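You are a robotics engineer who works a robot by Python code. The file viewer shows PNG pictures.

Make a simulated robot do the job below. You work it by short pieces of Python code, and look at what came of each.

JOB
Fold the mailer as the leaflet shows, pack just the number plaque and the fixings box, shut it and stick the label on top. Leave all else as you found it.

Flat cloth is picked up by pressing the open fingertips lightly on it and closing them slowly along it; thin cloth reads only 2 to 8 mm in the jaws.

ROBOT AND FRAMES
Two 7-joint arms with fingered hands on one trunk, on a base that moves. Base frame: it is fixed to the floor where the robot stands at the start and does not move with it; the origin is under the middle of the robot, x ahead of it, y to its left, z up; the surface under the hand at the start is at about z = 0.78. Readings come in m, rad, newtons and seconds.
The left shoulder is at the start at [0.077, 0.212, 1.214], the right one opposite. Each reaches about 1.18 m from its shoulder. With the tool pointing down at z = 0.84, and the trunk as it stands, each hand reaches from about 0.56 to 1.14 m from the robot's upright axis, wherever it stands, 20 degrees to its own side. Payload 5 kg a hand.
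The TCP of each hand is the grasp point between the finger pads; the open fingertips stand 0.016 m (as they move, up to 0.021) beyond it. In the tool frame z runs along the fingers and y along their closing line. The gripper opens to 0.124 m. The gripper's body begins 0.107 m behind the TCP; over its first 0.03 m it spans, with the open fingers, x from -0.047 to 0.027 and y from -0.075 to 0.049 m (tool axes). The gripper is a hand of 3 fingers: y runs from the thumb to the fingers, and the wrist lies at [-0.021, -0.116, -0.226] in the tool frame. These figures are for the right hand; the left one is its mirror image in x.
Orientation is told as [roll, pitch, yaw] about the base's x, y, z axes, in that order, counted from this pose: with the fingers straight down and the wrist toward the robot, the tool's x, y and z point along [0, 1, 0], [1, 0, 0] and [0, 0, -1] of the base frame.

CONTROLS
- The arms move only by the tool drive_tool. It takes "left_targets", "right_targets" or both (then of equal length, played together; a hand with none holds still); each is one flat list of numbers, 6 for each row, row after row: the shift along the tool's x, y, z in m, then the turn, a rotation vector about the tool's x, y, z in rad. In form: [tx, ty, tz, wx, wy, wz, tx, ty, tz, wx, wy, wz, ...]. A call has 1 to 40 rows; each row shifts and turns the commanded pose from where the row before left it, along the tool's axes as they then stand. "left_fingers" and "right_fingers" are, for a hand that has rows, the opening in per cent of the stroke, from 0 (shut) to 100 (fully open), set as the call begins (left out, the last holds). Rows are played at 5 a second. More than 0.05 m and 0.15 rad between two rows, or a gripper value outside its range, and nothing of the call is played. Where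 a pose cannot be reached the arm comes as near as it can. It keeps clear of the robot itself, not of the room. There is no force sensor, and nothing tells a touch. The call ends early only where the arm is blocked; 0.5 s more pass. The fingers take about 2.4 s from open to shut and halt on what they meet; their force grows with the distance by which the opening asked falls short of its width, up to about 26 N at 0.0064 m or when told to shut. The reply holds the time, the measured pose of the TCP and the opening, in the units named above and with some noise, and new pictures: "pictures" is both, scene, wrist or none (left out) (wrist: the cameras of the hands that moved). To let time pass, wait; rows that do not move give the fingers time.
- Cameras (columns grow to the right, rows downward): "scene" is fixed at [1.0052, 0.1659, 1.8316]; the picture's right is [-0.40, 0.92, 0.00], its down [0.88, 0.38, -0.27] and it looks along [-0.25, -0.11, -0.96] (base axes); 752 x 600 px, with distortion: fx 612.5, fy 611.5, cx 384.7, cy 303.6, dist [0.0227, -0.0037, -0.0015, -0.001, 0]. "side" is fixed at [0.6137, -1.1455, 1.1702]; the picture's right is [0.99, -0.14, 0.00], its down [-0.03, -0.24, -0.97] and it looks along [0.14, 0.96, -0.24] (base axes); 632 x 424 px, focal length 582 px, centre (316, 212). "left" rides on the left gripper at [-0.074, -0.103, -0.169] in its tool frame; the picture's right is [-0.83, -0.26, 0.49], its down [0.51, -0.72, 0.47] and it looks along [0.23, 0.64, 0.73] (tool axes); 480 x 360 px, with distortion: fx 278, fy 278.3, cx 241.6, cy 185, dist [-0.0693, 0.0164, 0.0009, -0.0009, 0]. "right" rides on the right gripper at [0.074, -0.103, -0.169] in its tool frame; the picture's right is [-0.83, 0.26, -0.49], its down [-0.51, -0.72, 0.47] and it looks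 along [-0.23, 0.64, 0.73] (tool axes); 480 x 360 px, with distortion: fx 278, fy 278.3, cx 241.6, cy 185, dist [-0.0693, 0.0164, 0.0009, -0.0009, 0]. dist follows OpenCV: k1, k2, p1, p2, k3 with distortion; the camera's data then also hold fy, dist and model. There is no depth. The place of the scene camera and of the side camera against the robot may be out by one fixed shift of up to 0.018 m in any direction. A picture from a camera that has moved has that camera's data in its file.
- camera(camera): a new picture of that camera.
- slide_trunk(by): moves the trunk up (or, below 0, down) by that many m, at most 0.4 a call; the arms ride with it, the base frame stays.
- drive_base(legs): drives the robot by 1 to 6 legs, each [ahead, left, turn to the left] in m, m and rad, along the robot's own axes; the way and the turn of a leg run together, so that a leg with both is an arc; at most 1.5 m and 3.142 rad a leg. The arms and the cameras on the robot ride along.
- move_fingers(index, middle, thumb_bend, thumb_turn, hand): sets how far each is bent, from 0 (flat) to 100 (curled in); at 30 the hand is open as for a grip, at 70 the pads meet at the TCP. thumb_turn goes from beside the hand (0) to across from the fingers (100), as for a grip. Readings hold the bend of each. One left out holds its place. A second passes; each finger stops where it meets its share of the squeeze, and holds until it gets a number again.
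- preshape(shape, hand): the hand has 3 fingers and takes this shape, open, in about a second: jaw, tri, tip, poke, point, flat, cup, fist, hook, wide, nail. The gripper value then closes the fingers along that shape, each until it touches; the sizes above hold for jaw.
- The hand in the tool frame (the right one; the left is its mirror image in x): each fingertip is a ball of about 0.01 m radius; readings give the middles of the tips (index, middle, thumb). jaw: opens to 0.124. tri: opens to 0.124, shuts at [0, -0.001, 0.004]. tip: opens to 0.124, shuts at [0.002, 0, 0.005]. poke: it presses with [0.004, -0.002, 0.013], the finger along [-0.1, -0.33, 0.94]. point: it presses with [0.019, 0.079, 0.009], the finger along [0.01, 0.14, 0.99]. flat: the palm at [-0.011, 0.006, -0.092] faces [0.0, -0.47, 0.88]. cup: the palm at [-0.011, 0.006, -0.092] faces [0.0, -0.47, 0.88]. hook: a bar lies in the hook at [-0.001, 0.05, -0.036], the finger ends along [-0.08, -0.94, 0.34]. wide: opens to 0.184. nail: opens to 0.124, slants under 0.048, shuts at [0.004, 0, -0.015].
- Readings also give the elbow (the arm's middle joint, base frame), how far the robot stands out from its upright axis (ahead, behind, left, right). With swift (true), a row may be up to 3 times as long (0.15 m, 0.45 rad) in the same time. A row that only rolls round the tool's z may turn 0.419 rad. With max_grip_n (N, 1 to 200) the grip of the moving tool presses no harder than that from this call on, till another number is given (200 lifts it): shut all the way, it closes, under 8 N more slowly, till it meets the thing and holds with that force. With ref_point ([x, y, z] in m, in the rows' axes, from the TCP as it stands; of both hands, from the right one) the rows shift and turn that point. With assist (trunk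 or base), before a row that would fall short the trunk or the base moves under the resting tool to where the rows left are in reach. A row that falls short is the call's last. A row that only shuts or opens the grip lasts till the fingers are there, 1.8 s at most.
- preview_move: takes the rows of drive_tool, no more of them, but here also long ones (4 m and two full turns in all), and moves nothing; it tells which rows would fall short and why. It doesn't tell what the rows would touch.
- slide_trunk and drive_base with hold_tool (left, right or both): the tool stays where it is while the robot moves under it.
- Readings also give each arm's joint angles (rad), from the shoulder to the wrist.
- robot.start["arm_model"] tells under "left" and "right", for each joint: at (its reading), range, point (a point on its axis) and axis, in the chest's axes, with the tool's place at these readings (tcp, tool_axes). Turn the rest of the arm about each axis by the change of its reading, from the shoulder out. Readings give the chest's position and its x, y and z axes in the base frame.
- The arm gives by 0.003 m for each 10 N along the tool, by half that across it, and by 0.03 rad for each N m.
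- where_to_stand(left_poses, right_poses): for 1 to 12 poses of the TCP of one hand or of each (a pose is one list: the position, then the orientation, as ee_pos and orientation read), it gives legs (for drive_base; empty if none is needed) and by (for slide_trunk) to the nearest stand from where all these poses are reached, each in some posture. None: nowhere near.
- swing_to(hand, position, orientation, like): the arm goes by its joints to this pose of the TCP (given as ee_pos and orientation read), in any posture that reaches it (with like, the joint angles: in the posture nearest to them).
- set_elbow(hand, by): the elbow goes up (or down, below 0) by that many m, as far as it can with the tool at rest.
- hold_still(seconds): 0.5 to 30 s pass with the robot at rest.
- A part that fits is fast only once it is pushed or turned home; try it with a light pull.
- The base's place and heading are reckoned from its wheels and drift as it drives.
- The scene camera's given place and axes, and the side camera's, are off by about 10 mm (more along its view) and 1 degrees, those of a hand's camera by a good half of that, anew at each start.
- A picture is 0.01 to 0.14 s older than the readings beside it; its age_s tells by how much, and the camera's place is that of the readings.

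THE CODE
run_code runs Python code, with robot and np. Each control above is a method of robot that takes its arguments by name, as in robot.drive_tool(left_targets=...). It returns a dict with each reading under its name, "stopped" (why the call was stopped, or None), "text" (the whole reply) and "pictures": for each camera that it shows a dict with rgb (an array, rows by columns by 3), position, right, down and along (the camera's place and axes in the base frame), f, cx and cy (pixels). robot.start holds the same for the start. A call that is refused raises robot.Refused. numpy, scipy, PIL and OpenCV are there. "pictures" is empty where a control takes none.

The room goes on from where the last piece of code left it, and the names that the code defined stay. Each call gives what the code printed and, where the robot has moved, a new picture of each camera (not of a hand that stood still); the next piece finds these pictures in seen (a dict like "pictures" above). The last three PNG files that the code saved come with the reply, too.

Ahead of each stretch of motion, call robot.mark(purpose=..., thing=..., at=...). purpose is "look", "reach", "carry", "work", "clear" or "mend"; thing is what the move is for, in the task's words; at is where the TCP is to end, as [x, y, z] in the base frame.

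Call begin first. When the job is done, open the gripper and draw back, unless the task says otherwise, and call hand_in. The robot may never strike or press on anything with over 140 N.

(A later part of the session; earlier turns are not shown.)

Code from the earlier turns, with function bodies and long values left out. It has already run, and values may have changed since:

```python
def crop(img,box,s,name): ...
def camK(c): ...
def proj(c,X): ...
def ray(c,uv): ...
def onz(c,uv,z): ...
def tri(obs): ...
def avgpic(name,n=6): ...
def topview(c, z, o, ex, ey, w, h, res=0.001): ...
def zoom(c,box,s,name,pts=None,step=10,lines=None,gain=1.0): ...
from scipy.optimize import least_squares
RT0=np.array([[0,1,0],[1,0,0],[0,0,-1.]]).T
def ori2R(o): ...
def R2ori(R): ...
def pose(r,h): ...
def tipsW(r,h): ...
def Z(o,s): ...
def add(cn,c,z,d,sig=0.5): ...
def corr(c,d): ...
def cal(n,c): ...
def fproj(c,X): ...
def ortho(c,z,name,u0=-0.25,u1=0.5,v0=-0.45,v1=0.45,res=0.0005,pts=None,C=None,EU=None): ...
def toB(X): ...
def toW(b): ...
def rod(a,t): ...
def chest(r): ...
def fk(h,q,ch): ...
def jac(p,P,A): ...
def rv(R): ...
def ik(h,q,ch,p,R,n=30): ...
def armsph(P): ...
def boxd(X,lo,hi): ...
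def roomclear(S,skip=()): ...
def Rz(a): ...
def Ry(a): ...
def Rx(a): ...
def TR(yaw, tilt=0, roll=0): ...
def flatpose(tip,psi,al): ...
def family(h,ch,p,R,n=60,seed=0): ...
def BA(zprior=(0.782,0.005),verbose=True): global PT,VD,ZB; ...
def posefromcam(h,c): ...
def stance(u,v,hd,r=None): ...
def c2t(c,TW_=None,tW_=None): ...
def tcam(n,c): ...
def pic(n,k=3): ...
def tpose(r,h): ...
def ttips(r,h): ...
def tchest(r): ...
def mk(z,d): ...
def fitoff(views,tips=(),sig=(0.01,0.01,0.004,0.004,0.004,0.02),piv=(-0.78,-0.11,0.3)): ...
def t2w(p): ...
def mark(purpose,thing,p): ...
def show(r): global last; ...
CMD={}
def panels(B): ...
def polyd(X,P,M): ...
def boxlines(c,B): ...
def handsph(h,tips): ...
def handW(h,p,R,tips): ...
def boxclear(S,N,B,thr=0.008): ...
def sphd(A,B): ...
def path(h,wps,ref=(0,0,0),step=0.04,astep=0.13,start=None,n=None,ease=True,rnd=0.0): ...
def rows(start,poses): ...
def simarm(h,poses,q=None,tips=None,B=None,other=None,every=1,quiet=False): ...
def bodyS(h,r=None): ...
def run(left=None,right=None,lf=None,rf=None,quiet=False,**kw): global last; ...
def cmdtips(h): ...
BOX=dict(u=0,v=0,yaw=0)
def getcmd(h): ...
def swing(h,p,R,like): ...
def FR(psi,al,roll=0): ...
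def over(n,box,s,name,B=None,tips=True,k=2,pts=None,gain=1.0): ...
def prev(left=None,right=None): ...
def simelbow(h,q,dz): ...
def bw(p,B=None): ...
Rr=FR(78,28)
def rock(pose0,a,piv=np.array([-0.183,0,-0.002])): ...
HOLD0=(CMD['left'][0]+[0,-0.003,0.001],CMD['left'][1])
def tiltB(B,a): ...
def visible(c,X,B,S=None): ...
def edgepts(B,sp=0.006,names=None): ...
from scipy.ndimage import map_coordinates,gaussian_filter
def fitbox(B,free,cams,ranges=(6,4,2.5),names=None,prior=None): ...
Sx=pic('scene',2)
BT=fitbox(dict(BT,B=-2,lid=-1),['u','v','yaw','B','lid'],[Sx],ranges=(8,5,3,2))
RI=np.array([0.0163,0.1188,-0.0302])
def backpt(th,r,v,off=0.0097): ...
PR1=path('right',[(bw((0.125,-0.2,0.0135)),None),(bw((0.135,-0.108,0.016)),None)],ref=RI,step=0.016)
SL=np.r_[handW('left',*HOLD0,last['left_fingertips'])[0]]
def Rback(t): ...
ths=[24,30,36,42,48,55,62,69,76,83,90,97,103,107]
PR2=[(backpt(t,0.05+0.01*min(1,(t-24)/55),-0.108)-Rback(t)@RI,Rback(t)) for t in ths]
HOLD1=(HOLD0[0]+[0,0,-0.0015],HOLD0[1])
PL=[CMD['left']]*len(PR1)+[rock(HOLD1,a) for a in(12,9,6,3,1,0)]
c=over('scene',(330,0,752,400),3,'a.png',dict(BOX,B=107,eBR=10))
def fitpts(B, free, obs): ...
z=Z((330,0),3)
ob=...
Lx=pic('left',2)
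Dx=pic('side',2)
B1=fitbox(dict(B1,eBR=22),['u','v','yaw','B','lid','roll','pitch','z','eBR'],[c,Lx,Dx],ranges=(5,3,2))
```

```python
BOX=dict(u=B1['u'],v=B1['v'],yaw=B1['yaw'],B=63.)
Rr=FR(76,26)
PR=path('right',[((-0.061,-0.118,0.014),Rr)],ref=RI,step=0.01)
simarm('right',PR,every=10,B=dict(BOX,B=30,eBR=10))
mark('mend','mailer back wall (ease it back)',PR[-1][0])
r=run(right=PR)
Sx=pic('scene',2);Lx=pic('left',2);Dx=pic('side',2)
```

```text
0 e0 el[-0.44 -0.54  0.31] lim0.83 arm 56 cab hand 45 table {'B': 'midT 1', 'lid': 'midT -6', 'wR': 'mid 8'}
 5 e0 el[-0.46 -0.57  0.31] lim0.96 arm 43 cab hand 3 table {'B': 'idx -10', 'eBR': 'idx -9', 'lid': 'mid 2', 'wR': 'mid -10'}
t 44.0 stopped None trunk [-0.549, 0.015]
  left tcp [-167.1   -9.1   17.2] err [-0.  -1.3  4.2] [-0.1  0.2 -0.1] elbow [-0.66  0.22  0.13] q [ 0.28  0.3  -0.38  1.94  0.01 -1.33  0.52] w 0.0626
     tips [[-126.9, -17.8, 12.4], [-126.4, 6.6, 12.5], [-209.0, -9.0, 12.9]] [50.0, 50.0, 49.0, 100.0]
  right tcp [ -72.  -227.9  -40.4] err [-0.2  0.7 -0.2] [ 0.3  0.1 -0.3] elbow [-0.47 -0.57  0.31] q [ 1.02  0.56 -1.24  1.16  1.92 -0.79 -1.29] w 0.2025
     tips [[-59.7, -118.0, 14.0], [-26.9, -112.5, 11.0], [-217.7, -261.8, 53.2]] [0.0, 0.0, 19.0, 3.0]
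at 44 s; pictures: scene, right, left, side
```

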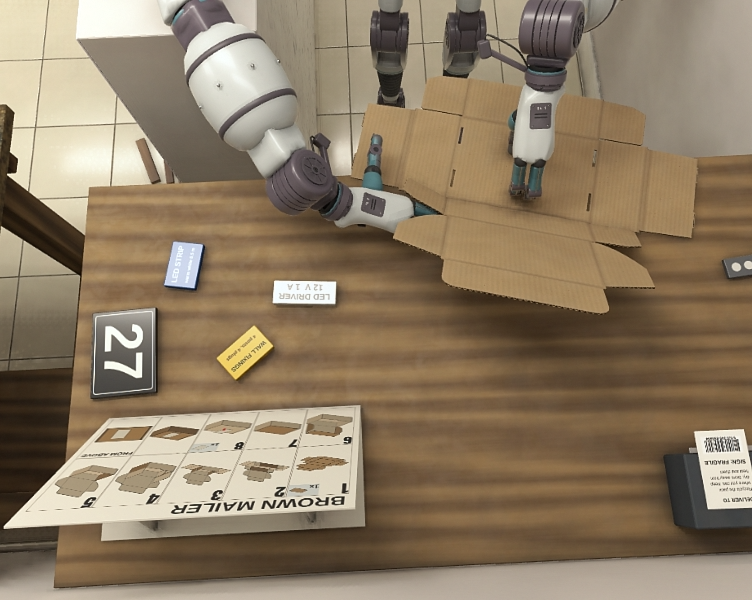

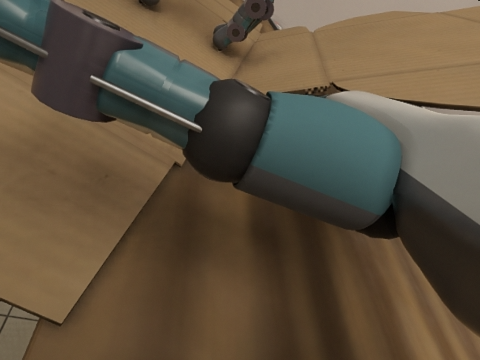

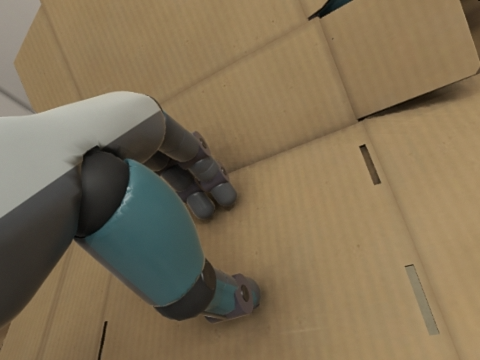

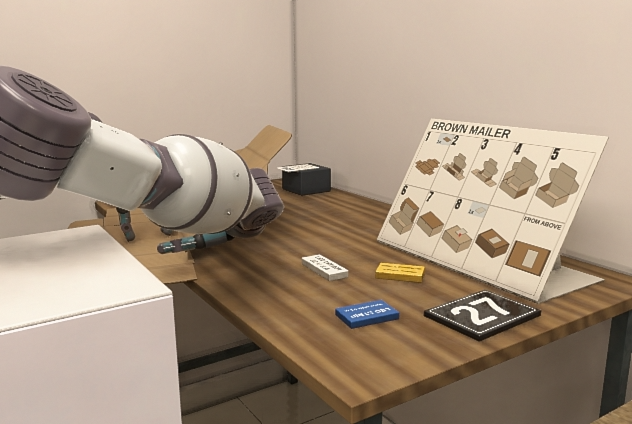

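```python
ob=[(Sx,'wL',(309,201),(654.5,287)),(Sx,'wR',(309,-201),(394,237)),(Sx,'tuck',(420,112),(606,311)),(Sx,'tuck',(420,-112),(443,283)),(Sx,'eBL',(156,212),(640,245))]
B1=fitpts(dict(BOX,B=45),['B','lid'],ob)
B1=fitbox(dict(B1,eBR=15),['u','v','yaw','B','lid','tuck','eBR','wR'],[Sx,Lx,Dx],ranges=(5,3,2))
zoom(Sx,(330,60,720,330),3.5,'a.png',lines=boxlines(Sx,B1))
print(boxclear(*handW('right',*tpose(last,'right'),last['right_fingertips']),B1,0.03))
```

```text
fit {'B': 46.9, 'lid': -2.9} res [1.7 1.5 3.1 2.9 1.5]
fit {'u': np.float64(-178.7), 'v': np.float64(8.5), 'yaw': np.float64(-14.1), 'B': np.float64(46.3), 'lid': np.float64(-3.3), 'tuck': np.float64(2.2), 'eBR': np.float64(18.1), 'wR': np.float64(2.0)} n [938, 108, 253] med 0.48
{'B': 'idx 5', 'eBR': 'idx 5', 'lid': 'idx 16', 'wR': 'idx 13'}
at 44 s; pictures: a.png
```

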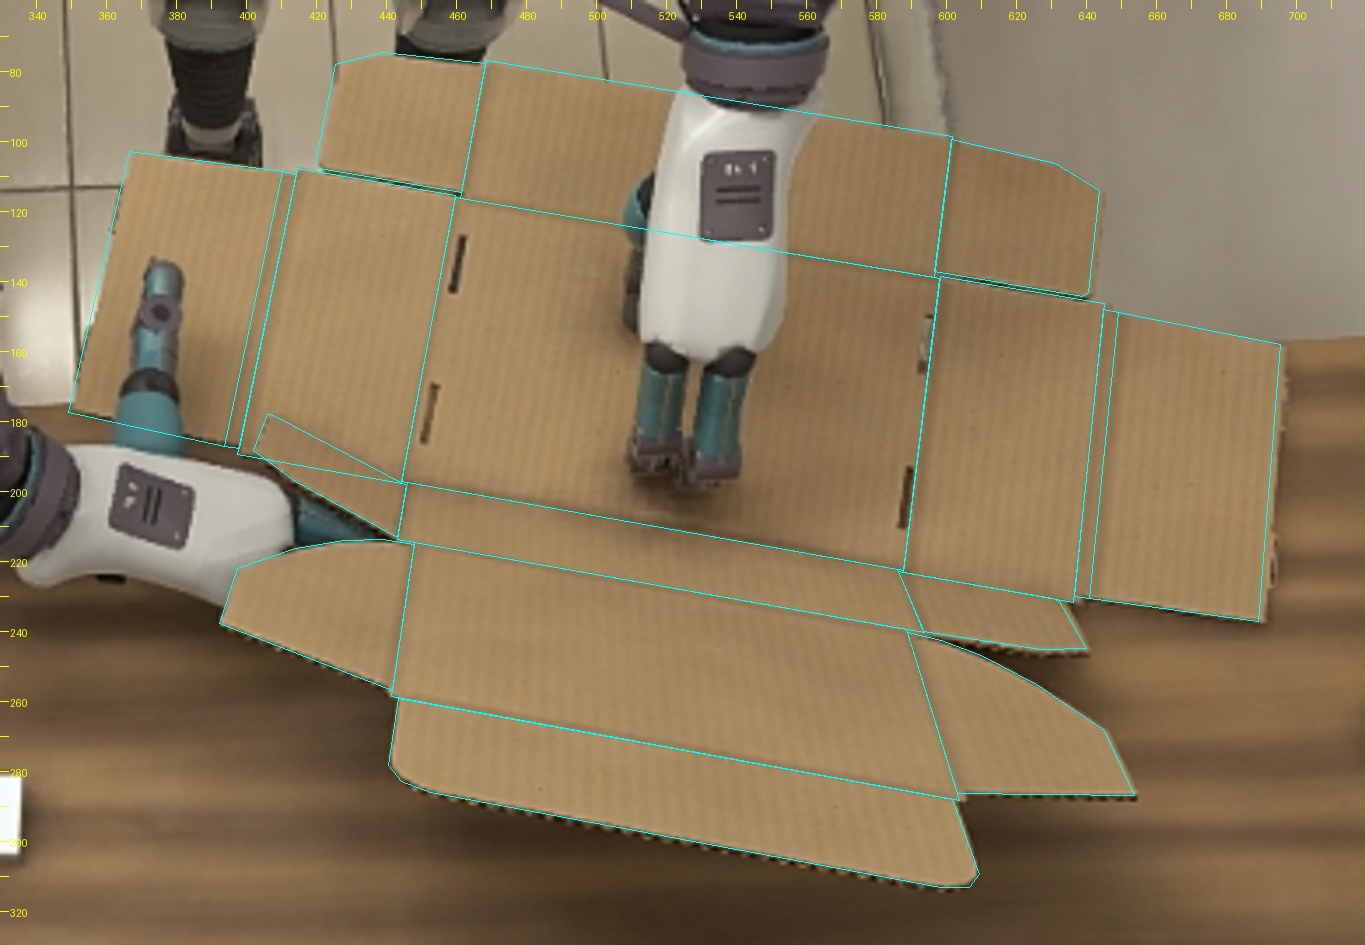

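```python
BOX={k:float(v) for k,v in B1.items()}
JL=np.array([[-0.0092,0.0711,0.0035],[0.0163,0.0716,0.0048],[-0.0004,-0.0723,0.002]])
RAD=np.array([0.0085,0.0093,0.0105])
def cornerpose(x): return np.array([x[0],-0.015,x[1]]),Rz(x[2])@Ry(-32)@Rz(-90)@Ry(-x[3])@RT0
def res(x):
    p,R=cornerpose(x);T_=p+JL@R.T;t=np.radians(106);d=-(T_[:,0]-0.0863)*np.sin(t)+(T_[:,2]+0.001)*np.cos(t)-0.001-RAD
    return np.r_[T_[0,2]-RAD[0],T_[2,2]-RAD[2],d[1],d[2]]*1000
s=least_squares(res,[0.06,0.012,0,0],x_scale=[.001,.001,1,1]);print(s.x,s.fun)
CP=cornerpose(s.x);print((CP[0]+JL@CP[1].T)*1000)
def inbox(pose,B): return bw(pose[0],B),Rz(B['yaw'])@pose[1]
Bz=dict(u=0,v=0,yaw=0)
for t in(100,106,112,118): print(t,boxclear(*handW('left',*CP,JL),dict(Bz,B=t,eBR=18),0.012))
P1=inbox((CP[0]+[0.004,0,0.0005],CP[1]),BOX)
PL=path('left',[(CMD['left'][0]+[-0.004,0,0.022],None),(P1[0]+[-0.012,0,0.02],P1[1]),(P1[0],None)],rnd=0.6,step=0.02,astep=0.145)
q=simarm('left',PL,tips=JL,B=BOX,other=bodyS('right'),every=3);print(q,len(PL))
BT=dict(u=-0.132,v=0.0,yaw=0.0)
def lerpB(A,B,s): return {k:A.get(k,0)+(B[k]-A.get(k,0))*s if k in B else A[k] for k in set(A)|set(B)}
ss=np.clip([.04,.14,.28,.42,.56,.7,.84,.95,1,1,1,1,1,1,1,1],0,1);ths=[28,33,38,44,50,56,62,68,74,80,86,92,97,102,105,106]
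PL2=[];PR2=[];Bs=[]
for s_,t in zip(ss,ths):
    b=dict(lerpB(BOX,BT,s_),B=max(t,46));Bs.append(b);tt=np.radians(t);k=np.clip((t-28)/50,0,1)
    PL2.append(inbox((CP[0]+[0.004*(1-s_),0,-0.001*s_],CP[1]),b))
    R=Rz(b['yaw'])@FR(90-2*k,26-11*k);r_=0.062+0.006*k
    PR2.append((bw((0.0863+r_*np.cos(tt)+0.0097*np.sin(tt),-0.097+0.022*k,-0.001+r_*np.sin(tt)-0.0097*np.cos(tt)),b)-R@RI,R))
simarm('left',PL2,q=q,tips=JL,B=Bs,every=5)
simarm('right',PR2,B=Bs,other=[handW('left',*p,JL)[0] for p in PL2],every=2)
print(np.round(np.array(rows(CMD['right'],PR2)).reshape(-1,6)[:3],3))
```

```text
[ 0.0616  0.0144 -5.9221  1.8541] [0. 0. 0. 0.]
[[ 47.1678 -85.0566   8.5   ]
 [ 69.2981 -87.8969  20.9248]
 [ 71.039   56.6099  10.5   ]]
100 {'base': 'idxT -2', 'B': 'midT 2', 'lid': 'wrist 11', 'wL': 'wrist 11'}
106 {'base': 'idxT -2', 'B': 'midT -1', 'lid': 'wrist -13', 'tuck': 'wrist -9', 'wL': 'wrist -13'}
112 {'base': 'idxT -2', 'B': 'midT -3', 'lid': 'wrist -38', 'tuck': 'wrist -33', 'wL': 'wrist -38'}
118 {'base': 'idxT -2', 'B': 'midT -6', 'lid': 'wrist -58', 'tuck': 'wrist -46', 'wL': 'wrist -57'}
 0 e0 el[-0.66  0.23  0.13] lim0.57 arm 175 wallL hand 11 table other 88 {'B': 'idxT 5'}
 3 e0 el[-0.65  0.28  0.15] lim0.54 arm 119 wallL hand 30 table other 69 {}
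 6 e0 el[-0.62  0.35  0.19] lim0.58 arm 52 wallL hand 24 table other 55 {}
 9 e0 el[-0.58  0.4   0.25] lim0.65 arm -0 wallL hand 13 table other 50 {}
12 e0 el[-0.54  0.42  0.3 ] lim0.74 arm -21 wallL hand 17 table other 56 {}
15 e0 el[-0.51  0.41  0.31] lim0.87 arm -6 wallL hand 10 table other 60 {'base': 'idxT 8'}
16 e0 el[-0.51  0.4   0.3 ] lim0.90 arm -1 wallL hand 1 table other 54 {'base': 'idxT -1', 'B': 'thbT 5'}
[ 0.7854  0.7841 -0.9981  1.6175  1.5754 -0.7738 -1.6912] 17
 0 e0 el[-0.51  0.4   0.3 ] lim0.90 arm -1 wallL hand 0 table {'base': 'idxT -2', 'B': 'thbT 5'}
 5 e0 el[-0.5   0.39  0.3 ] lim0.92 arm 7 wallL hand -0 table {'base': 'idxT -2', 'B': 'thbT 7'}
10 e0 el[-0.5   0.39  0.3 ] lim0.93 arm 11 wallL hand -1 table {'base': 'idxT -2', 'B': 'thbT 5'}
15 e0 el[-0.5   0.39  0.3 ] lim0.93 arm 11 wallL hand -1 table {'base': 'idxT -2', 'B': 'midT -0', 'lid': 'arm -5', 'tuck': 'arm -0', 'wL': 'arm -5'}
 0 e0 el[-0.46 -0.57  0.31] lim0.94 arm 49 cab hand 8 table other 54 {'B': 'idx 4', 'eBR': 'idx 3'}
 2 e0 el[-0.44 -0.54  0.31] lim0.89 arm 58 cab hand 19 table other 52 {'B': 'idx -6', 'eBR': 'idx -7', 'lid': 'idx 3', 'wR': 'idx 3'}
 4 e0 el[-0.42 -0.5   0.31] lim0.81 arm 69 cab hand 32 table other 49 {'B': 'idx -12', 'eBR': 'idx -11', 'lid': 'idx -2', 'wR': 'mid -1'}
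 6 e0 el[-0.4  -0.46  0.32] lim0.68 arm 76 driver hand 43 table other 46 {'B': 'idx -11', 'eBR': 'idx -10', 'lid': 'idx -3', 'wR': 'idx -4'}
 8 e0 el[-0.39 -0.45  0.32] lim0.60 arm 74 driver hand 52 table other 43 {'B': 'idx -7', 'eBR': 'idx -6', 'lid': 'idx -5', 'wR': 'idx -4'}
10 e0 el[-0.41 -0.47  0.31] lim0.71 arm 72 cab hand 57 table other 34 {'B': 'idx -4', 'eBR': 'idx -3', 'lid': 'idx -3', 'wR': 'idx -2'}
12 e0 el[-0.42 -0.48  0.31] lim0.76 arm 67 cab hand 59 table other 25 {'B': 'idx -1', 'eBR': 'idx 1', 'lid': 'idx 0', 'wR': 'idx 1'}
14 e0 el[-0.43 -0.49  0.3 ] lim0.76 arm 61 cab hand 58 table other 16 {'B': 'idxT -0', 'eBR': 'idx 3', 'lid': 'idx 3', 'wR': 'idx 4'}
15 e0 el[-0.43 -0.49  0.3 ] lim0.76 arm 60 cab hand 58 table other 15 {'B': 'idxT -0', 'eBR': 'idx 4', 'lid': 'idx 3', 'wR': 'idx 4'}
[[-0.004 -0.    -0.006 -0.     0.002 -0.007]
 [-0.008  0.008 -0.002 -0.019  0.005 -0.021]
 [-0.011  0.01  -0.001 -0.019  0.007 -0.03 ]]
at 44 s; pictures: none, as the robot has not moved
```

```python
def cornerpose(x): return np.array([x[0],-0.018,x[1]]),Rz(x[2])@Ry(-43)@Rz(-90)@Ry(-x[3])@RT0
s=least_squares(res,[0.06,0.012,0,0],x_scale=[.001,.001,1,1]);CP=cornerpose(s.x);print(s.x,(CP[0]+JL@CP[1].T)*1000)
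for t in(106,112): print(t,boxclear(*handW('left',*CP,JL),dict(Bz,B=t,eBR=18),0.03))
P1=inbox((CP[0]+[0.004,0,0.0005],CP[1]),lerpB(BOX,dict(yaw=BOX['yaw']),0))
PL=path('left',[(CMD['left'][0]+[-0.004,0,0.022],None),(P1[0]+[-0.012,0,0.02],P1[1]),(P1[0],None)],rnd=0.6,step=0.02,astep=0.145)
PL2=[];PR2=[];Bs=[]
for s_,t in zip(ss,ths):
    b=dict(lerpB(BOX,BT,s_),B=max(t,46));Bs.append(b);tt=np.radians(t);k=np.clip((t-28)/50,0,1)
    PL2.append(inbox((CP[0]+[0.004*(1-s_),0,-0.001*s_],CP[1]),b))
    R=Rz(b['yaw'])@FR(90-1*k,26-13*k);r_=0.06+0.005*k
    PR2.append((bw((0.0863+r_*np.cos(tt)+0.0097*np.sin(tt),-0.097+0.017*k,-0.001+r_*np.sin(tt)-0.0097*np.cos(tt)),b)-R@RI,R))
k=7
q=simarm('left',PL[:k],tips=JL,B=BOX,other=bodyS('right'),every=6)
q=simelbow('left',q,-0.07);print(q,fk('left',q,tchest(last))[2][3])
q=simarm('left',PL[k:],q=q,tips=JL,B=BOX,other=bodyS('right'),every=3);print(q,len(PL))
simarm('left',PL2,q=q,tips=JL,B=Bs,every=5)
simarm('right',PR2,B=Bs,other=[handW('left',*p,JL)[0] for p in PL2],every=3)
```

```text
[ 0.0615  0.0148 -4.8706  2.7859] [[ 48.741  -88.3601   8.5   ]
 [ 68.1413 -90.5779  24.9591]
 [ 71.039   53.5626  10.5   ]]
106 {'base': 'idxT -2', 'B': 'midT -1', 'eBR': 'mid 29', 'lid': 'mid 25', 'wL': 'wrist 29'}
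112 {'base': 'idxT -2', 'B': 'midT -4', 'eBR': 'mid 28', 'lid': 'wrist 5', 'tuck': 'wrist 9', 'wL': 'wrist 5'}
 0 e0 el[-0.66  0.23  0.13] lim0.57 arm 175 table hand 11 table other 88 {'B': 'idxT 4'}
 6 e0 el[-0.64  0.34  0.19] lim0.55 arm 59 wallL hand 24 table other 57 {}
[ 0.1707  0.203  -0.1802  1.9635  0.3161 -1.0381 -0.4478] [-0.7098  0.187   0.1153]
 0 e0 el[-0.7   0.22  0.12] lim0.56 arm 167 table hand 17 table other 56 {'base': 'thbT 8'}
 3 e0 el[-0.67  0.31  0.16] lim0.62 arm 92 wallL hand 10 table other 53 {}
 6 e0 el[-0.62  0.36  0.21] lim0.71 arm 35 wallL hand 16 table other 59 {}
 9 e0 el[-0.59  0.37  0.22] lim0.82 arm 30 wallL hand 9 table other 61 {'base': 'idxT 7'}
10 e0 el[-0.58  0.37  0.22] lim0.85 arm 35 wallL hand 1 table other 55 {'base': 'idxT -1', 'B': 'thbT 5'}
[ 0.4842  0.6562 -0.6039  1.6666  1.4242 -0.8294 -1.8852] 18
 0 e0 el[-0.58  0.36  0.22] lim0.85 arm 36 wallL hand 0 table {'base': 'idxT -2', 'B': 'thbT 5'}
 5 e0 el[-0.58  0.35  0.21] lim0.87 arm 50 wallL hand -0 table {'base': 'idxT -2', 'B': 'thbT 7'}
10 e0 el[-0.58  0.34  0.21] lim0.88 arm 59 wallL hand -1 table {'base': 'idxT -2', 'B': 'thbT 5'}
15 e0 el[-0.58  0.34  0.21] lim0.88 arm 59 wallL hand -1 table {'base': 'idxT -2', 'B': 'midT -0'}
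 0 e0 el[-0.46 -0.57  0.31] lim0.95 arm 48 cab hand 7 table other 53 {'B': 'idx 3', 'eBR': 'idx 2'}
 3 e0 el[-0.43 -0.52  0.31] lim0.84 arm 60 cab hand 24 table other 49 {'B': 'idx -11', 'eBR': 'idx -12', 'lid': 'idx 2', 'wR': 'mid -1'}
 6 e0 el[-0.4  -0.46  0.32] lim0.63 arm 68 driver hand 41 table other 43 {'B': 'idx -9', 'eBR': 'idx -9', 'lid': 'idx 0', 'wR': 'idx 1'}
 9 e0 el[-0.39 -0.44  0.31] lim0.56 arm 62 driver hand 48 table other 35 {'B': 'idx -4', 'eBR': 'idx -4', 'lid': 'idx 1', 'wR': 'idx 2'}
12 e0 el[-0.41 -0.47  0.3 ] lim0.71 arm 64 cab hand 51 table other 25 {'B': 'idx -0', 'eBR': 'idx 0', 'lid': 'idx 4', 'wR': 'idx 5'}
15 e0 el[-0.42 -0.48  0.3 ] lim0.73 arm 58 cab hand 51 table other 18 {'B': 'idxT -0', 'eBR': 'idx 3', 'lid': 'idx 6', 'wR': 'idx 8'}
at 44 s; pictures: none, as the robot has not moved
```

```python
def elbow(h,dz):
    r=robot.set_elbow(hand=h,by=dz);show(r);c=getcmd(h)
    if np.linalg.norm(c[0]-CMD[h][0])>0.0008 or np.linalg.norm(rv(c[1]@CMD[h][1].T))>0.003: print('cmd moved',(c[0]-CMD[h][0])*1000);CMD[h]=c
    return r
mark('mend','mailer base (hold along the rear crease)',PL[-1][0])
if prev(PL):
    r=run(left=PL[:7],lf=100)
    r=elbow('left',-0.065)
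    q=simarm('left',PL[7:],tips=JL,every=3)
    if fk('left',q,tchest(last))[2][3][1]<0.385: r=run(left=PL[7:])
```

```text
['every row is in reach']
t 45.9 stopped None trunk [-0.549, 0.015]
  left tcp [-155.9  -13.9   36.2] err [0.7 0.2 1.1] [ 0.1 -0.1 -0. ] elbow [-0.64  0.34  0.18] q [ 0.33  0.58 -0.55  1.97  0.29 -0.91  0.06] w 0.1183
     tips [[-107.4, -63.7, 44.1], [-90.9, -46.2, 49.3], [-209.4, 31.7, 19.9]] [30.0, 30.0, 33.0, 97.0]
  right tcp [ -71.8 -228.7  -39.9] err [ 0.  -0.1  0.3] [ 0.3  0.1 -0.1] elbow [-0.46 -0.57  0.31] q [ 1.02  0.56 -1.24  1.16  1.92 -0.79 -1.29] w 0.2024
     tips [[-59.7, -118.8, 14.5], [-26.9, -113.2, 11.5], [-217.5, -262.9, 53.7]] [0.0, 0.0, 19.0, 3.0]
t 47.4 stopped None trunk [-0.549, 0.015]
  left tcp [-155.6  -13.7   35.7] err [1.1 0.4 0.6] [-0.2  0.1  0.1] elbow [-0.7   0.22  0.12] q [ 0.19  0.29 -0.24  1.97  0.32 -1.01 -0.35] w 0.1183
     tips [[-106.9, -63.4, 43.8], [-90.5, -45.7, 48.8], [-209.3, 31.6, 19.2]] [30.0, 30.0, 33.0, 97.0]
  right tcp [ -71.6 -228.4  -40.2] err [0.1 0.2 0. ] [ 0.3  0.1 -0.1] elbow [-0.46 -0.57  0.31] q [ 1.02  0.56 -1.24  1.16  1.92 -0.79 -1.29] w 0.2024
     tips [[-59.6, -118.5, 14.2], [-26.8, -112.9, 11.2], [-217.3, -262.6, 53.4]] [0.0, 0.0, 19.0, 3.0]
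cmd moved [ 0.1256 -0.9452  0.7562]
 0 e0 el[-0.69  0.25  0.13] lim0.56 arm 148 wallL hand 17 table
 3 e0 el[-0.65  0.34  0.18] lim0.62 arm 62 wallL hand 10 table
 6 e0 el[-0.6   0.39  0.23] lim0.70 arm 9 wallL hand 16 table
 9 e0 el[-0.57  0.39  0.25] lim0.81 arm 8 wallL hand 9 table
10 e0 el[-0.57  0.39  0.25] lim0.84 arm 13 wallL hand 1 table
at 47 s; pictures: scene, left, side
```

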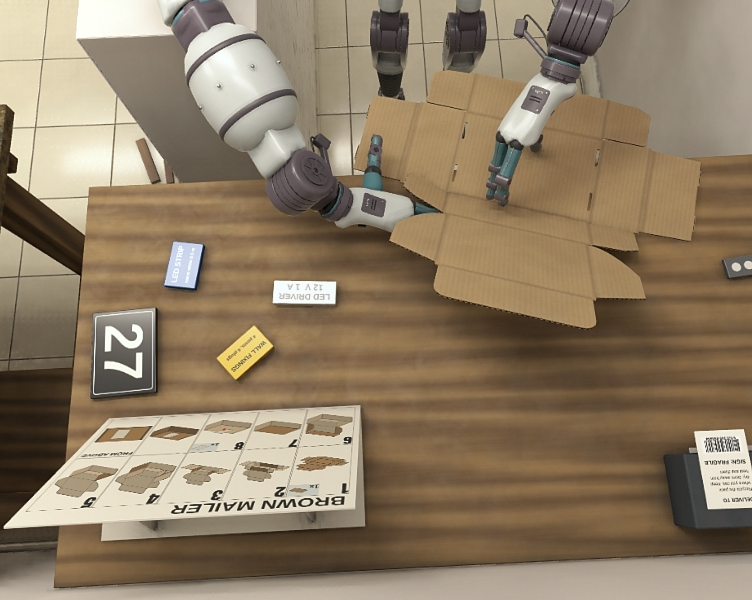

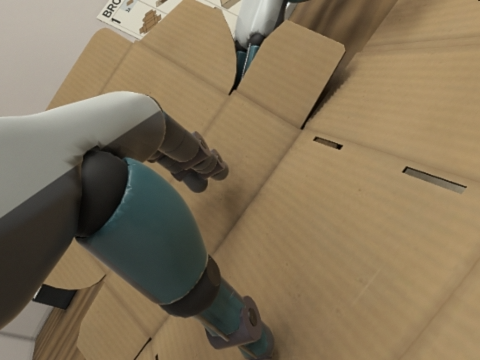

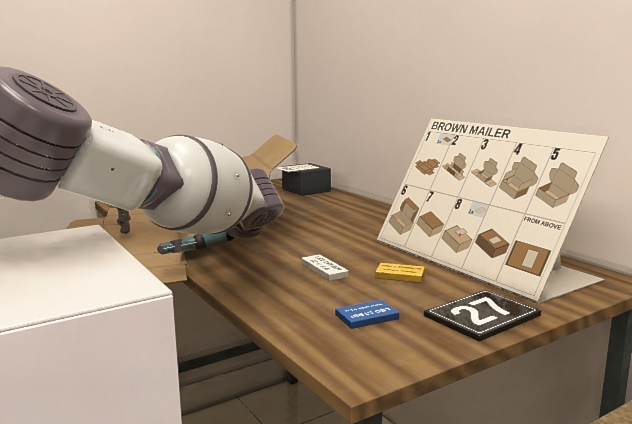

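```python
Sx=pic('scene',2);Lx=pic('left',2);Dx=pic('side',2)
ob=[(Sx,'wL',(309,201),(645,298)),(Sx,'wR',(309,-201),(390,240)),(Sx,'tuck',(420,112),(594,326)),(Sx,'tuck',(420,-112),(434,290)),(Sx,'eBL',(156,212),(637,250)),(Sx,'iR',(-80.5,-314.3),(372,96)),(Sx,'iL',(-80.5,314.3),(700,160)),(Sx,'iL',(80.5,314.3),(692,240)),(Sx,'iR',(80.5,-314.3),(354,168))]
B1=fitpts(BOX,['u','v','yaw','B'],ob)
B1=fitbox(B1,['u','v','yaw','B','lid','eBR','pitch','roll','z'],[Sx,Lx,Dx],ranges=(5,3,2))
zoom(Sx,(330,60,720,340),3.5,'a.png',lines=boxlines(Sx,B1))
print(boxclear(*handW('right',*tpose(last,'right'),last['right_fingertips']),B1,0.03))
```

```text
fit {'u': -183.8, 'v': 15.1, 'yaw': -16.5, 'B': 41.4} res [0.9 1.3 0.7 2.3 1.9 1.3 1.7 2.3 1.7]
fit {'u': np.float64(-184.6), 'v': np.float64(16.3), 'yaw': np.float64(-16.6), 'B': np.float64(39.0), 'lid': np.float64(-2.0), 'eBR': np.float64(17.1), 'pitch': np.float64(-0.5), 'roll': np.float64(0.1), 'z': np.float64(1.2)} n [999, 223, 233] med 0.45
{'B': 'idx 7', 'eBR': 'idx 7', 'lid': 'idx 12', 'wR': 'idx 7'}
at 47 s; pictures: a.png
```

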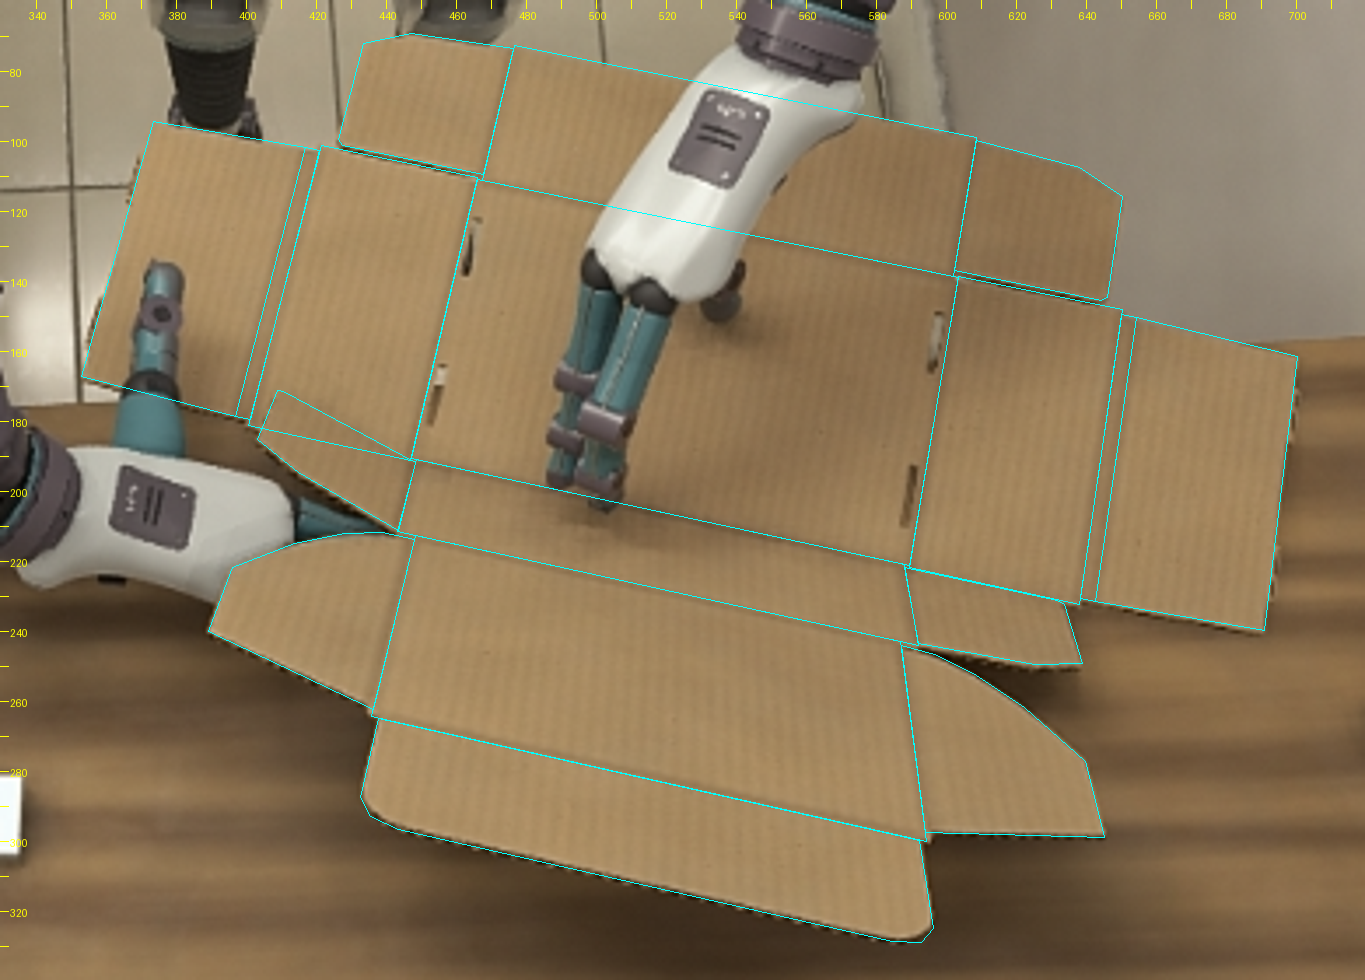

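```python
BOX={k:float(v) for k,v in B1.items()};BOX.update(pitch=0,roll=0,z=0)
P1=inbox((CP[0]+[0.003,0,0.001],CP[1]),BOX)
PL=path('left',[(P1[0]+[-0.012,0,0.02],P1[1]),(P1[0],None)],rnd=0.6,step=0.02,astep=0.145)
k=5
q=simarm('left',PL[:k],tips=JL,B=BOX,other=bodyS('right'),every=9)
q=simelbow('left',q,-0.06);print(q,fk('left',q,tchest(last))[2][3])
q=simarm('left',PL[k:],q=q,tips=JL,B=BOX,other=bodyS('right'),every=3);print(q,len(PL))
if prev(PL):
    r=run(left=PL[:k],quiet=True);r=elbow('left',-0.06);r=run(left=PL[k:])
Sx=pic('scene',2);Lx=pic('left',2);Dx=pic('side',2)
B1=fitbox(BOX,['u','v','yaw','B','lid','eBR'],[Sx,Lx,Dx],ranges=(8,5,3,2))
```

```text
0 e0 el[-0.7   0.24  0.13] lim0.55 arm 163 wallL hand 21 table other 57 {}
 4 e0 el[-0.65  0.35  0.19] lim0.62 arm 49 wallL hand 11 table other 58 {}
[ 0.1977  0.3165 -0.1732  1.8936  0.8119 -0.9792 -1.1841] [-0.6938  0.2381  0.1287]
 0 e0 el[-0.68  0.26  0.14] lim0.64 arm 138 wallL hand 12 table other 61 {}
 3 e0 el[-0.64  0.31  0.17] lim0.73 arm 91 wallL hand 19 table other 75 {}
 6 e0 el[-0.62  0.31  0.17] lim0.84 arm 90 wallL hand 1 table other 68 {'base': 'idxT -1', 'B': 'thbT 7'}
[ 0.3721  0.5016 -0.3478  1.6739  1.3215 -1.0629 -1.9827] 12
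['every row is in reach']
t 50.3 stopped None trunk [-0.549, 0.015]
  left tcp [-147.5  -16.3   35.6] err [ 1.4  0.7 -0.3] [-0.  -0.1 -0. ] elbow [-0.69  0.24  0.13] q [ 0.2   0.33 -0.18  1.89  0.82 -0.97 -1.18] w 0.1183
     tips [[-133.6, -85.1, 42.2], [-112.9, -79.0, 53.4], [-165.2, 51.7, 19.1]] [30.0, 30.0, 33.0, 97.0]
  right tcp [ -71.9 -228.4  -40.4] err [-0.1  0.2 -0.2] [ 0.3  0.1 -0.1] elbow [-0.46 -0.57  0.31] q [ 1.02  0.56 -1.24  1.16  1.92 -0.79 -1.29] w 0.2024
     tips [[-59.8, -118.5, 14.0], [-27.0, -112.9, 11.0], [-217.6, -262.6, 53.2]] [0.0, 0.0, 19.0, 3.0]
t 52.1 stopped None trunk [-0.549, 0.015]
  left tcp [-129.2  -20.1   14.8] err [-1.2 -0.7 -1. ] [-0.1  0.  -0.1] elbow [-0.62  0.32  0.18] q [ 0.37  0.51 -0.35  1.68  1.33 -1.06 -1.98] w 0.1183
     tips [[-159.7, -83.4, 8.4], [-143.4, -91.9, 24.3], [-99.3, 45.4, 10.9]] [30.0, 30.0, 33.0, 97.0]
  right tcp [ -71.7 -228.8  -40.3] err [ 0.1 -0.2 -0.1] [ 0.3  0.1 -0.1] elbow [-0.46 -0.57  0.31] q [ 1.02  0.56 -1.24  1.16  1.91 -0.79 -1.29] w 0.2024
     tips [[-59.6, -118.9, 14.1], [-26.9, -113.3, 11.1], [-217.4, -263.0, 53.3]] [0.0, 0.0, 19.0, 3.0]
fit {'u': np.float64(-186.9), 'v': np.float64(16.0), 'yaw': np.float64(-17.1), 'B': np.float64(38.5), 'lid': np.float64(-2.8), 'eBR': np.float64(-342.0)} n [881, 122, 236] med 0.49
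at 52 s; pictures: scene, left, side
```

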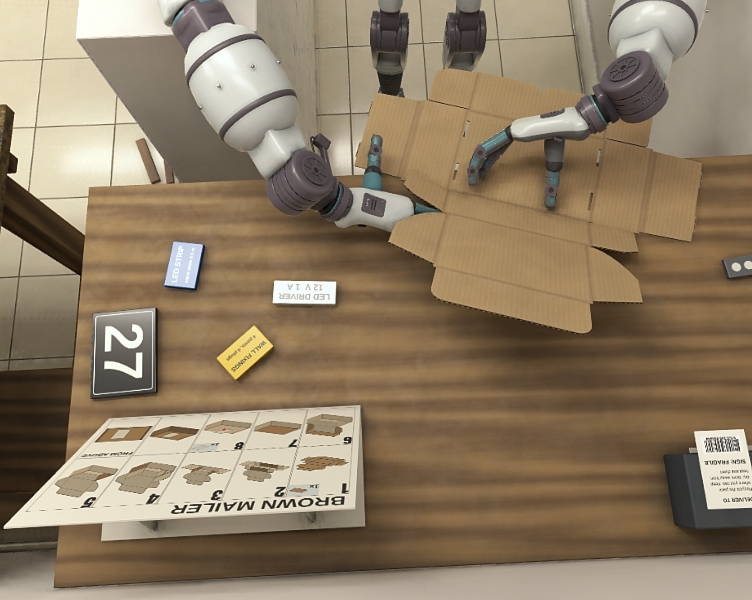

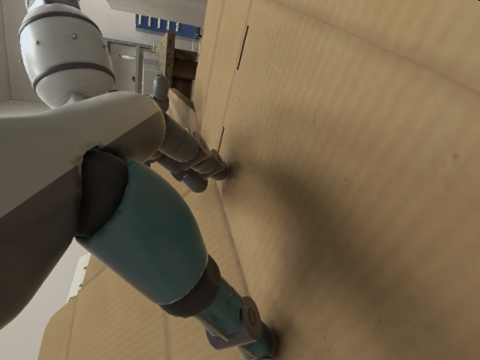

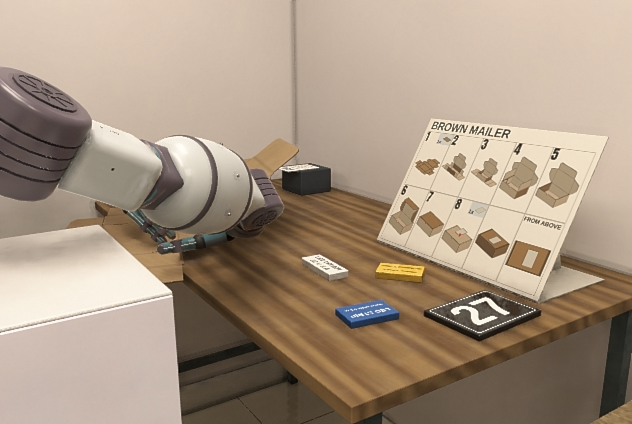

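```python
B0=dict(BOX);BOX.update({k:float(B1[k]) for k in('u','v','yaw','B','lid')})
ss=np.array([.04,.13,.25,.38,.51,.64,.77,.88,.96,1,1,1,1,1,1,1,1]);ths=[20,24,30,37,44,51,58,65,72,79,86,92,98,103,107,109,110]
PL2=[];PR2=[];Bs=[]
for s_,t in zip(ss,ths):
    b=dict(lerpB(B0,BT,s_),B=max(t,40),lid=0);Bs.append(b);tt=np.radians(t);k=np.clip((t-20)/60,0,1)
    PL2.append(inbox((CP[0]+[0.003*(1-s_),0,0.001-0.0005*s_],CP[1]),b))
    R=Rz(b['yaw'])@FR(92-3*k,26-13*k);r_=0.07-0.02*np.sin(np.pi*min(k,1))**2*0.8-0.005*k
    PR2.append((bw((0.0863+r_*np.cos(tt)+0.0097*np.sin(tt),-0.094+0.014*k,-0.001+r_*np.sin(tt)-0.0097*np.cos(tt)),b)-R@RI,R))
simarm('left',PL2,tips=JL,every=8)
simarm('right',PR2,B=Bs,other=[handW('left',*p,JL)[0] for p in PL2],every=4)
print(np.round(np.array(rows(CMD['right'],PR2)).reshape(-1,6)[:2],3))
mark('work','mailer back wall',PR2[-1][0])
if prev(PL2,PR2): r=run(PL2,PR2)
Sx=pic('scene',2);Lx=pic('left',2);Dx=pic('side',2)
BOX=dict(BT,B=108.,eBR=15.)
B1=fitbox(BOX,['u','v','yaw','B','lid'],[Sx,Dx],ranges=(12,8,5,3,2))
zoom(Sx,(330,20,720,300),3.5,'a.png',lines=boxlines(Sx,B1))
```

```text
0 e0 el[-0.62  0.31  0.17] lim0.84 arm 89 wallL hand 1 table
 8 e0 el[-0.61  0.28  0.16] lim0.83 arm 120 table hand 1 table
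16 e0 el[-0.61  0.28  0.16] lim0.82 arm 120 table hand 1 table
 0 e0 el[-0.46 -0.57  0.31] lim0.95 arm 45 cab hand 3 table other 66 {'B': 'idx 5', 'eBR': 'idx 5', 'wR': 'idx 6'}
 4 e0 el[-0.43 -0.51  0.3 ] lim0.83 arm 54 cab hand 19 table other 43 {'B': 'idx -11', 'eBR': 'idx -11', 'lid': 'mid 5', 'wR': 'mid 0'}
 8 e0 el[-0.39 -0.44  0.32] lim0.57 arm 63 driver hand 47 table other 37 {'B': 'idx -6', 'eBR': 'idx -6', 'lid': 'idx 2', 'wR': 'idx 2'}
12 e0 el[-0.41 -0.47  0.3 ] lim0.73 arm 61 cab hand 51 table other 23 {'B': 'idxT -0', 'eBR': 'idx 1', 'lid': 'idx 5', 'wR': 'idx 6'}
16 e0 el[-0.43 -0.49  0.3 ] lim0.73 arm 53 cab hand 50 table other 13 {'B': 'idxT -0', 'eBR': 'idx 4', 'lid': 'idx 7'}
[[-0.002  0.001  0.    -0.     0.    -0.001]
 [-0.008  0.006 -0.001 -0.015  0.005 -0.022]]
['every row is in reach']
t 55.9 stopped None trunk [-0.549, 0.015]
  left tcp [-73.7 -18.7  16.5] err [-3.2 -0.7  1.2] [-0.2 -0.1 -0.9] elbow [-0.61  0.27  0.16] q [ 0.39  0.42 -0.33  1.64  1.09 -0.92 -1.74] w 0.1161
     tips [[-86.8, -89.5, 10.9], [-68.9, -91.1, 26.1], [-62.6, 52.4, 12.4]] [30.0, 30.0, 34.0, 97.0]
  right tcp [ -42.  -173.9  -10.9] err [2.2 1.3 3.3] [ 0.2  0.8 -0.8] elbow [-0.43 -0.48  0.3 ] q [ 1.03  0.36 -1.08  0.84  2.12 -1.11 -1.67] w 0.2053
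     tips [[-49.0, -78.8, 67.9], [-22.4, -66.0, 66.5], [-176.7, -257.6, 66.5]] [0.0, 0.0, 19.0, 3.0]
fit {'u': np.float64(-133.0), 'v': np.float64(10.5), 'yaw': np.float64(-5.9), 'B': np.float64(95.2), 'lid': np.float64(25.9)} n [381, 322] med 0.54
at 57 s; pictures: scene, right, left, side, a.png
```

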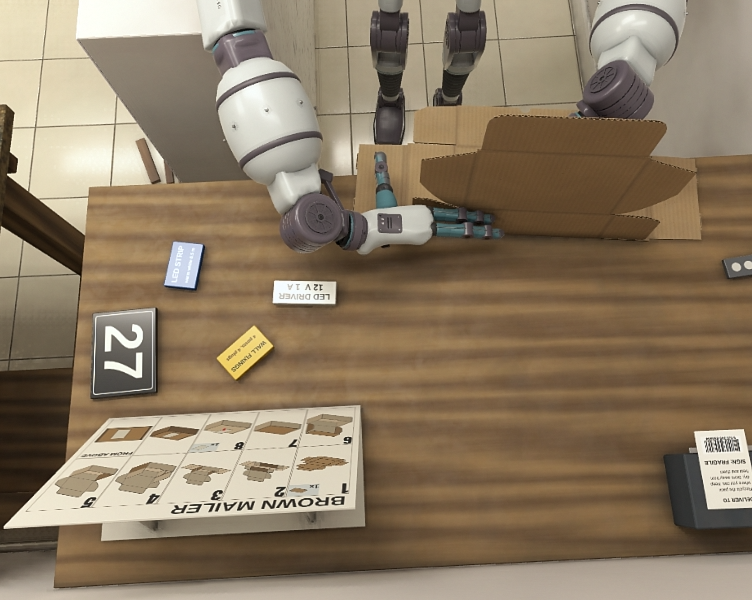

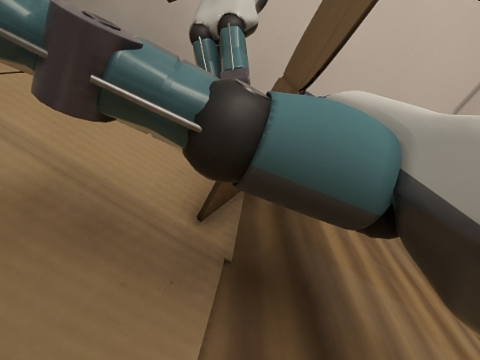

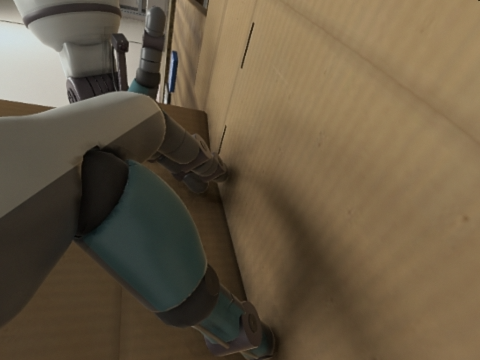

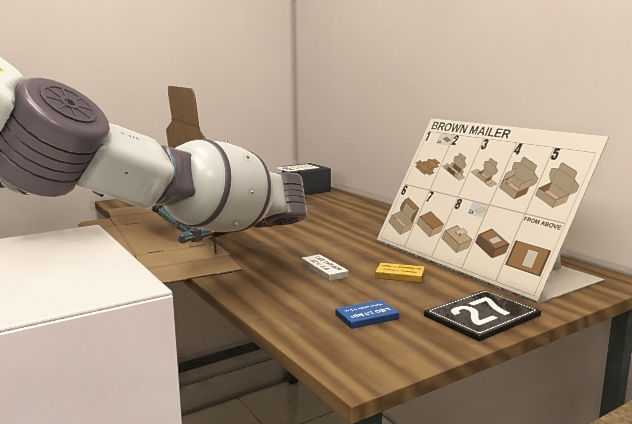

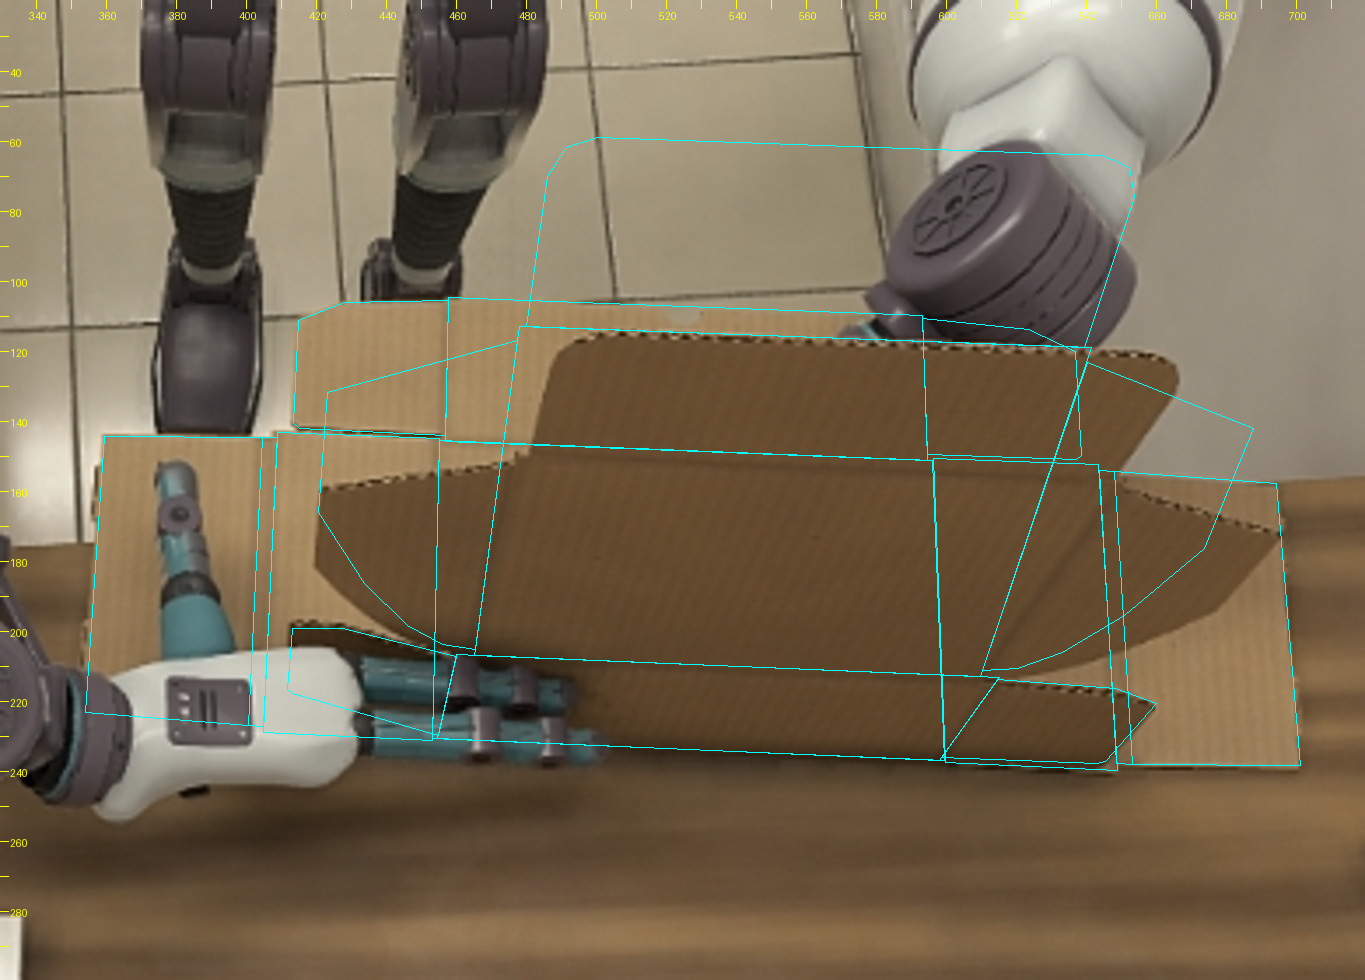

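```python
B1=fitbox(dict(B1,lid=0.,B=96.),['u','v','yaw','B','lid','eBR','pitch','z'],[Sx,Dx],ranges=(6,4,3,2))
BOX={k:float(v) for k,v in B1.items()}
SLh=handW('left',*tpose(last,'left'),last['left_fingertips'])
SA=armsph(fk('left',last['left_joint angles'],tchest(last))[2])
for t in(96,105,112,118,124): print(t,boxclear(np.r_[SLh[0],SA],SLh[1]+['arm']*len(SA),dict(BOX,B=t),0.015))
print(boxclear(*handW('right',*tpose(last,'right'),last['right_fingertips']),BOX,0.015),last['right_fingertips'])
zoom(Lx,(100,0,340,360),3,'a.png',lines=boxlines(Lx,BOX),pts=fproj(Lx,ttips(last,'left')),gain=1.6)
```

```text
fit {'u': np.float64(-132.3), 'v': np.float64(9.3), 'yaw': np.float64(-5.9), 'B': np.float64(94.8), 'lid': np.float64(0.4), 'eBR': np.float64(19.4), 'pitch': np.float64(0.3), 'z': np.float64(1.3)} n [520, 451] med 0.53
96 {'base': 'idxT -0', 'B': 'midT -1'}
105 {'base': 'idxT -0', 'B': 'midT -5'}
112 {'base': 'idxT -0', 'B': 'midT -9', 'lid': 'mid 12'}
118 {'base': 'idxT -0', 'B': 'midT -10', 'lid': 'arm -9', 'tuck': 'arm -8', 'wL': 'arm -8'}
124 {'base': 'idxT -0', 'B': 'mid -11', 'lid': 'arm -35', 'tuck': 'arm -33', 'wL': 'arm -31'}
{'B': 'idxT -0', 'eBR': 'idx 3', 'lid': 'idx 4', 'wR': 'idx 6'} [[0.0111, 0.1192, -0.0309], [-0.0151, 0.1311, -0.0242], [0.1332, -0.0474, -0.1057]]
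at 57 s; pictures: a.png
```

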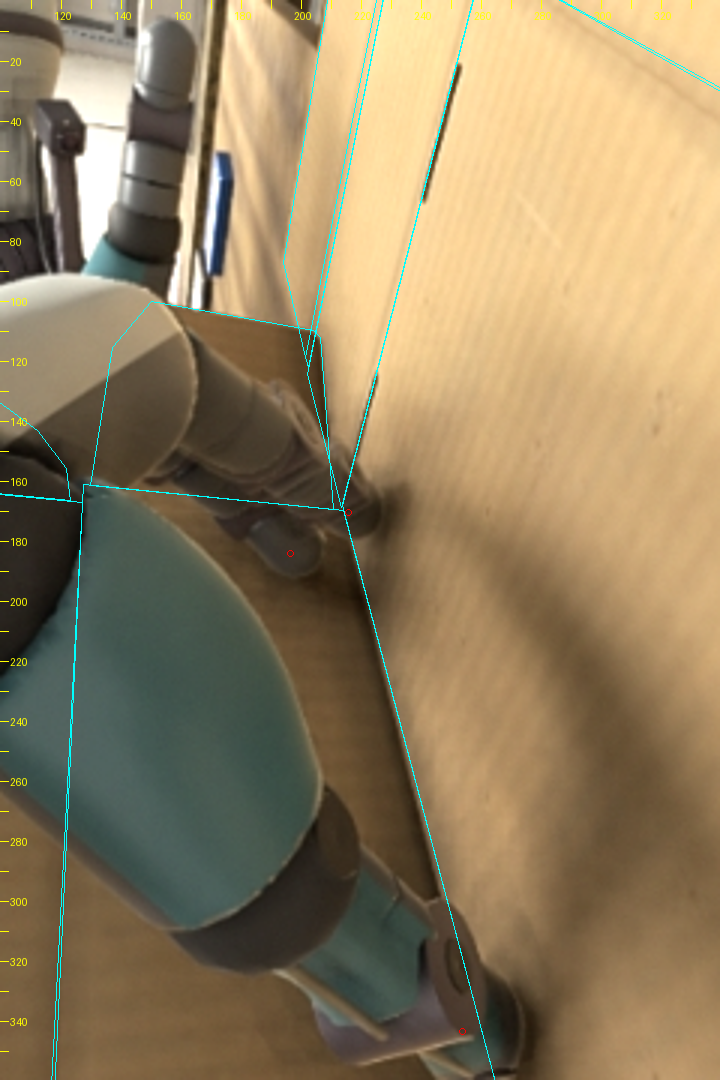

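```python
pI=CMD['right'][0]+CMD['right'][1]@RI;print(pI)
PR=path('right',[(pI+[-0.016,0.008,0.003],Rz(-3)@CMD['right'][1])],ref=RI,n=4)
PL=path('left',[(CMD['left'][0]+[-0.001,0,0.0],None)],n=4)
r=run(PL,PR)
Sx=pic('scene',2);Dx=pic('side',2)
zoom(Sx,(330,20,720,300),3,'a.png',lines=boxlines(Sx,dict(BOX,B=112,yaw=-4)))
```

```text
[-0.0588 -0.08    0.0634]
t 60.2 stopped None trunk [-0.549, 0.015]
  left tcp [-75.8 -19.2  17.5] err [-4.3 -1.2  2.2] [-0.5  0.  -1.2] elbow [-0.61  0.27  0.16] q [ 0.39  0.43 -0.32  1.65  1.1  -0.93 -1.74] w 0.1092
     tips [[-88.2, -87.0, 12.7], [-71.3, -89.0, 26.8], [-66.1, 48.4, 12.1]] [32.0, 32.0, 38.0, 98.0]
  right tcp [ -62.6 -169.    -8.5] err [ 2.6 -1.2  2.7] [ 0.3  1.3 -1.2] elbow [-0.45 -0.51  0.28] q [ 0.98  0.43 -1.08  1.    2.09 -1.   -1.57] w 0.2064
     tips [[-61.8, -75.3, 69.4], [-36.0, -62.7, 68.9], [-201.5, -244.7, 69.9]] [1.0, 0.0, 19.0, 3.0]
at 61 s; pictures: scene, right, left, side, a.png
```

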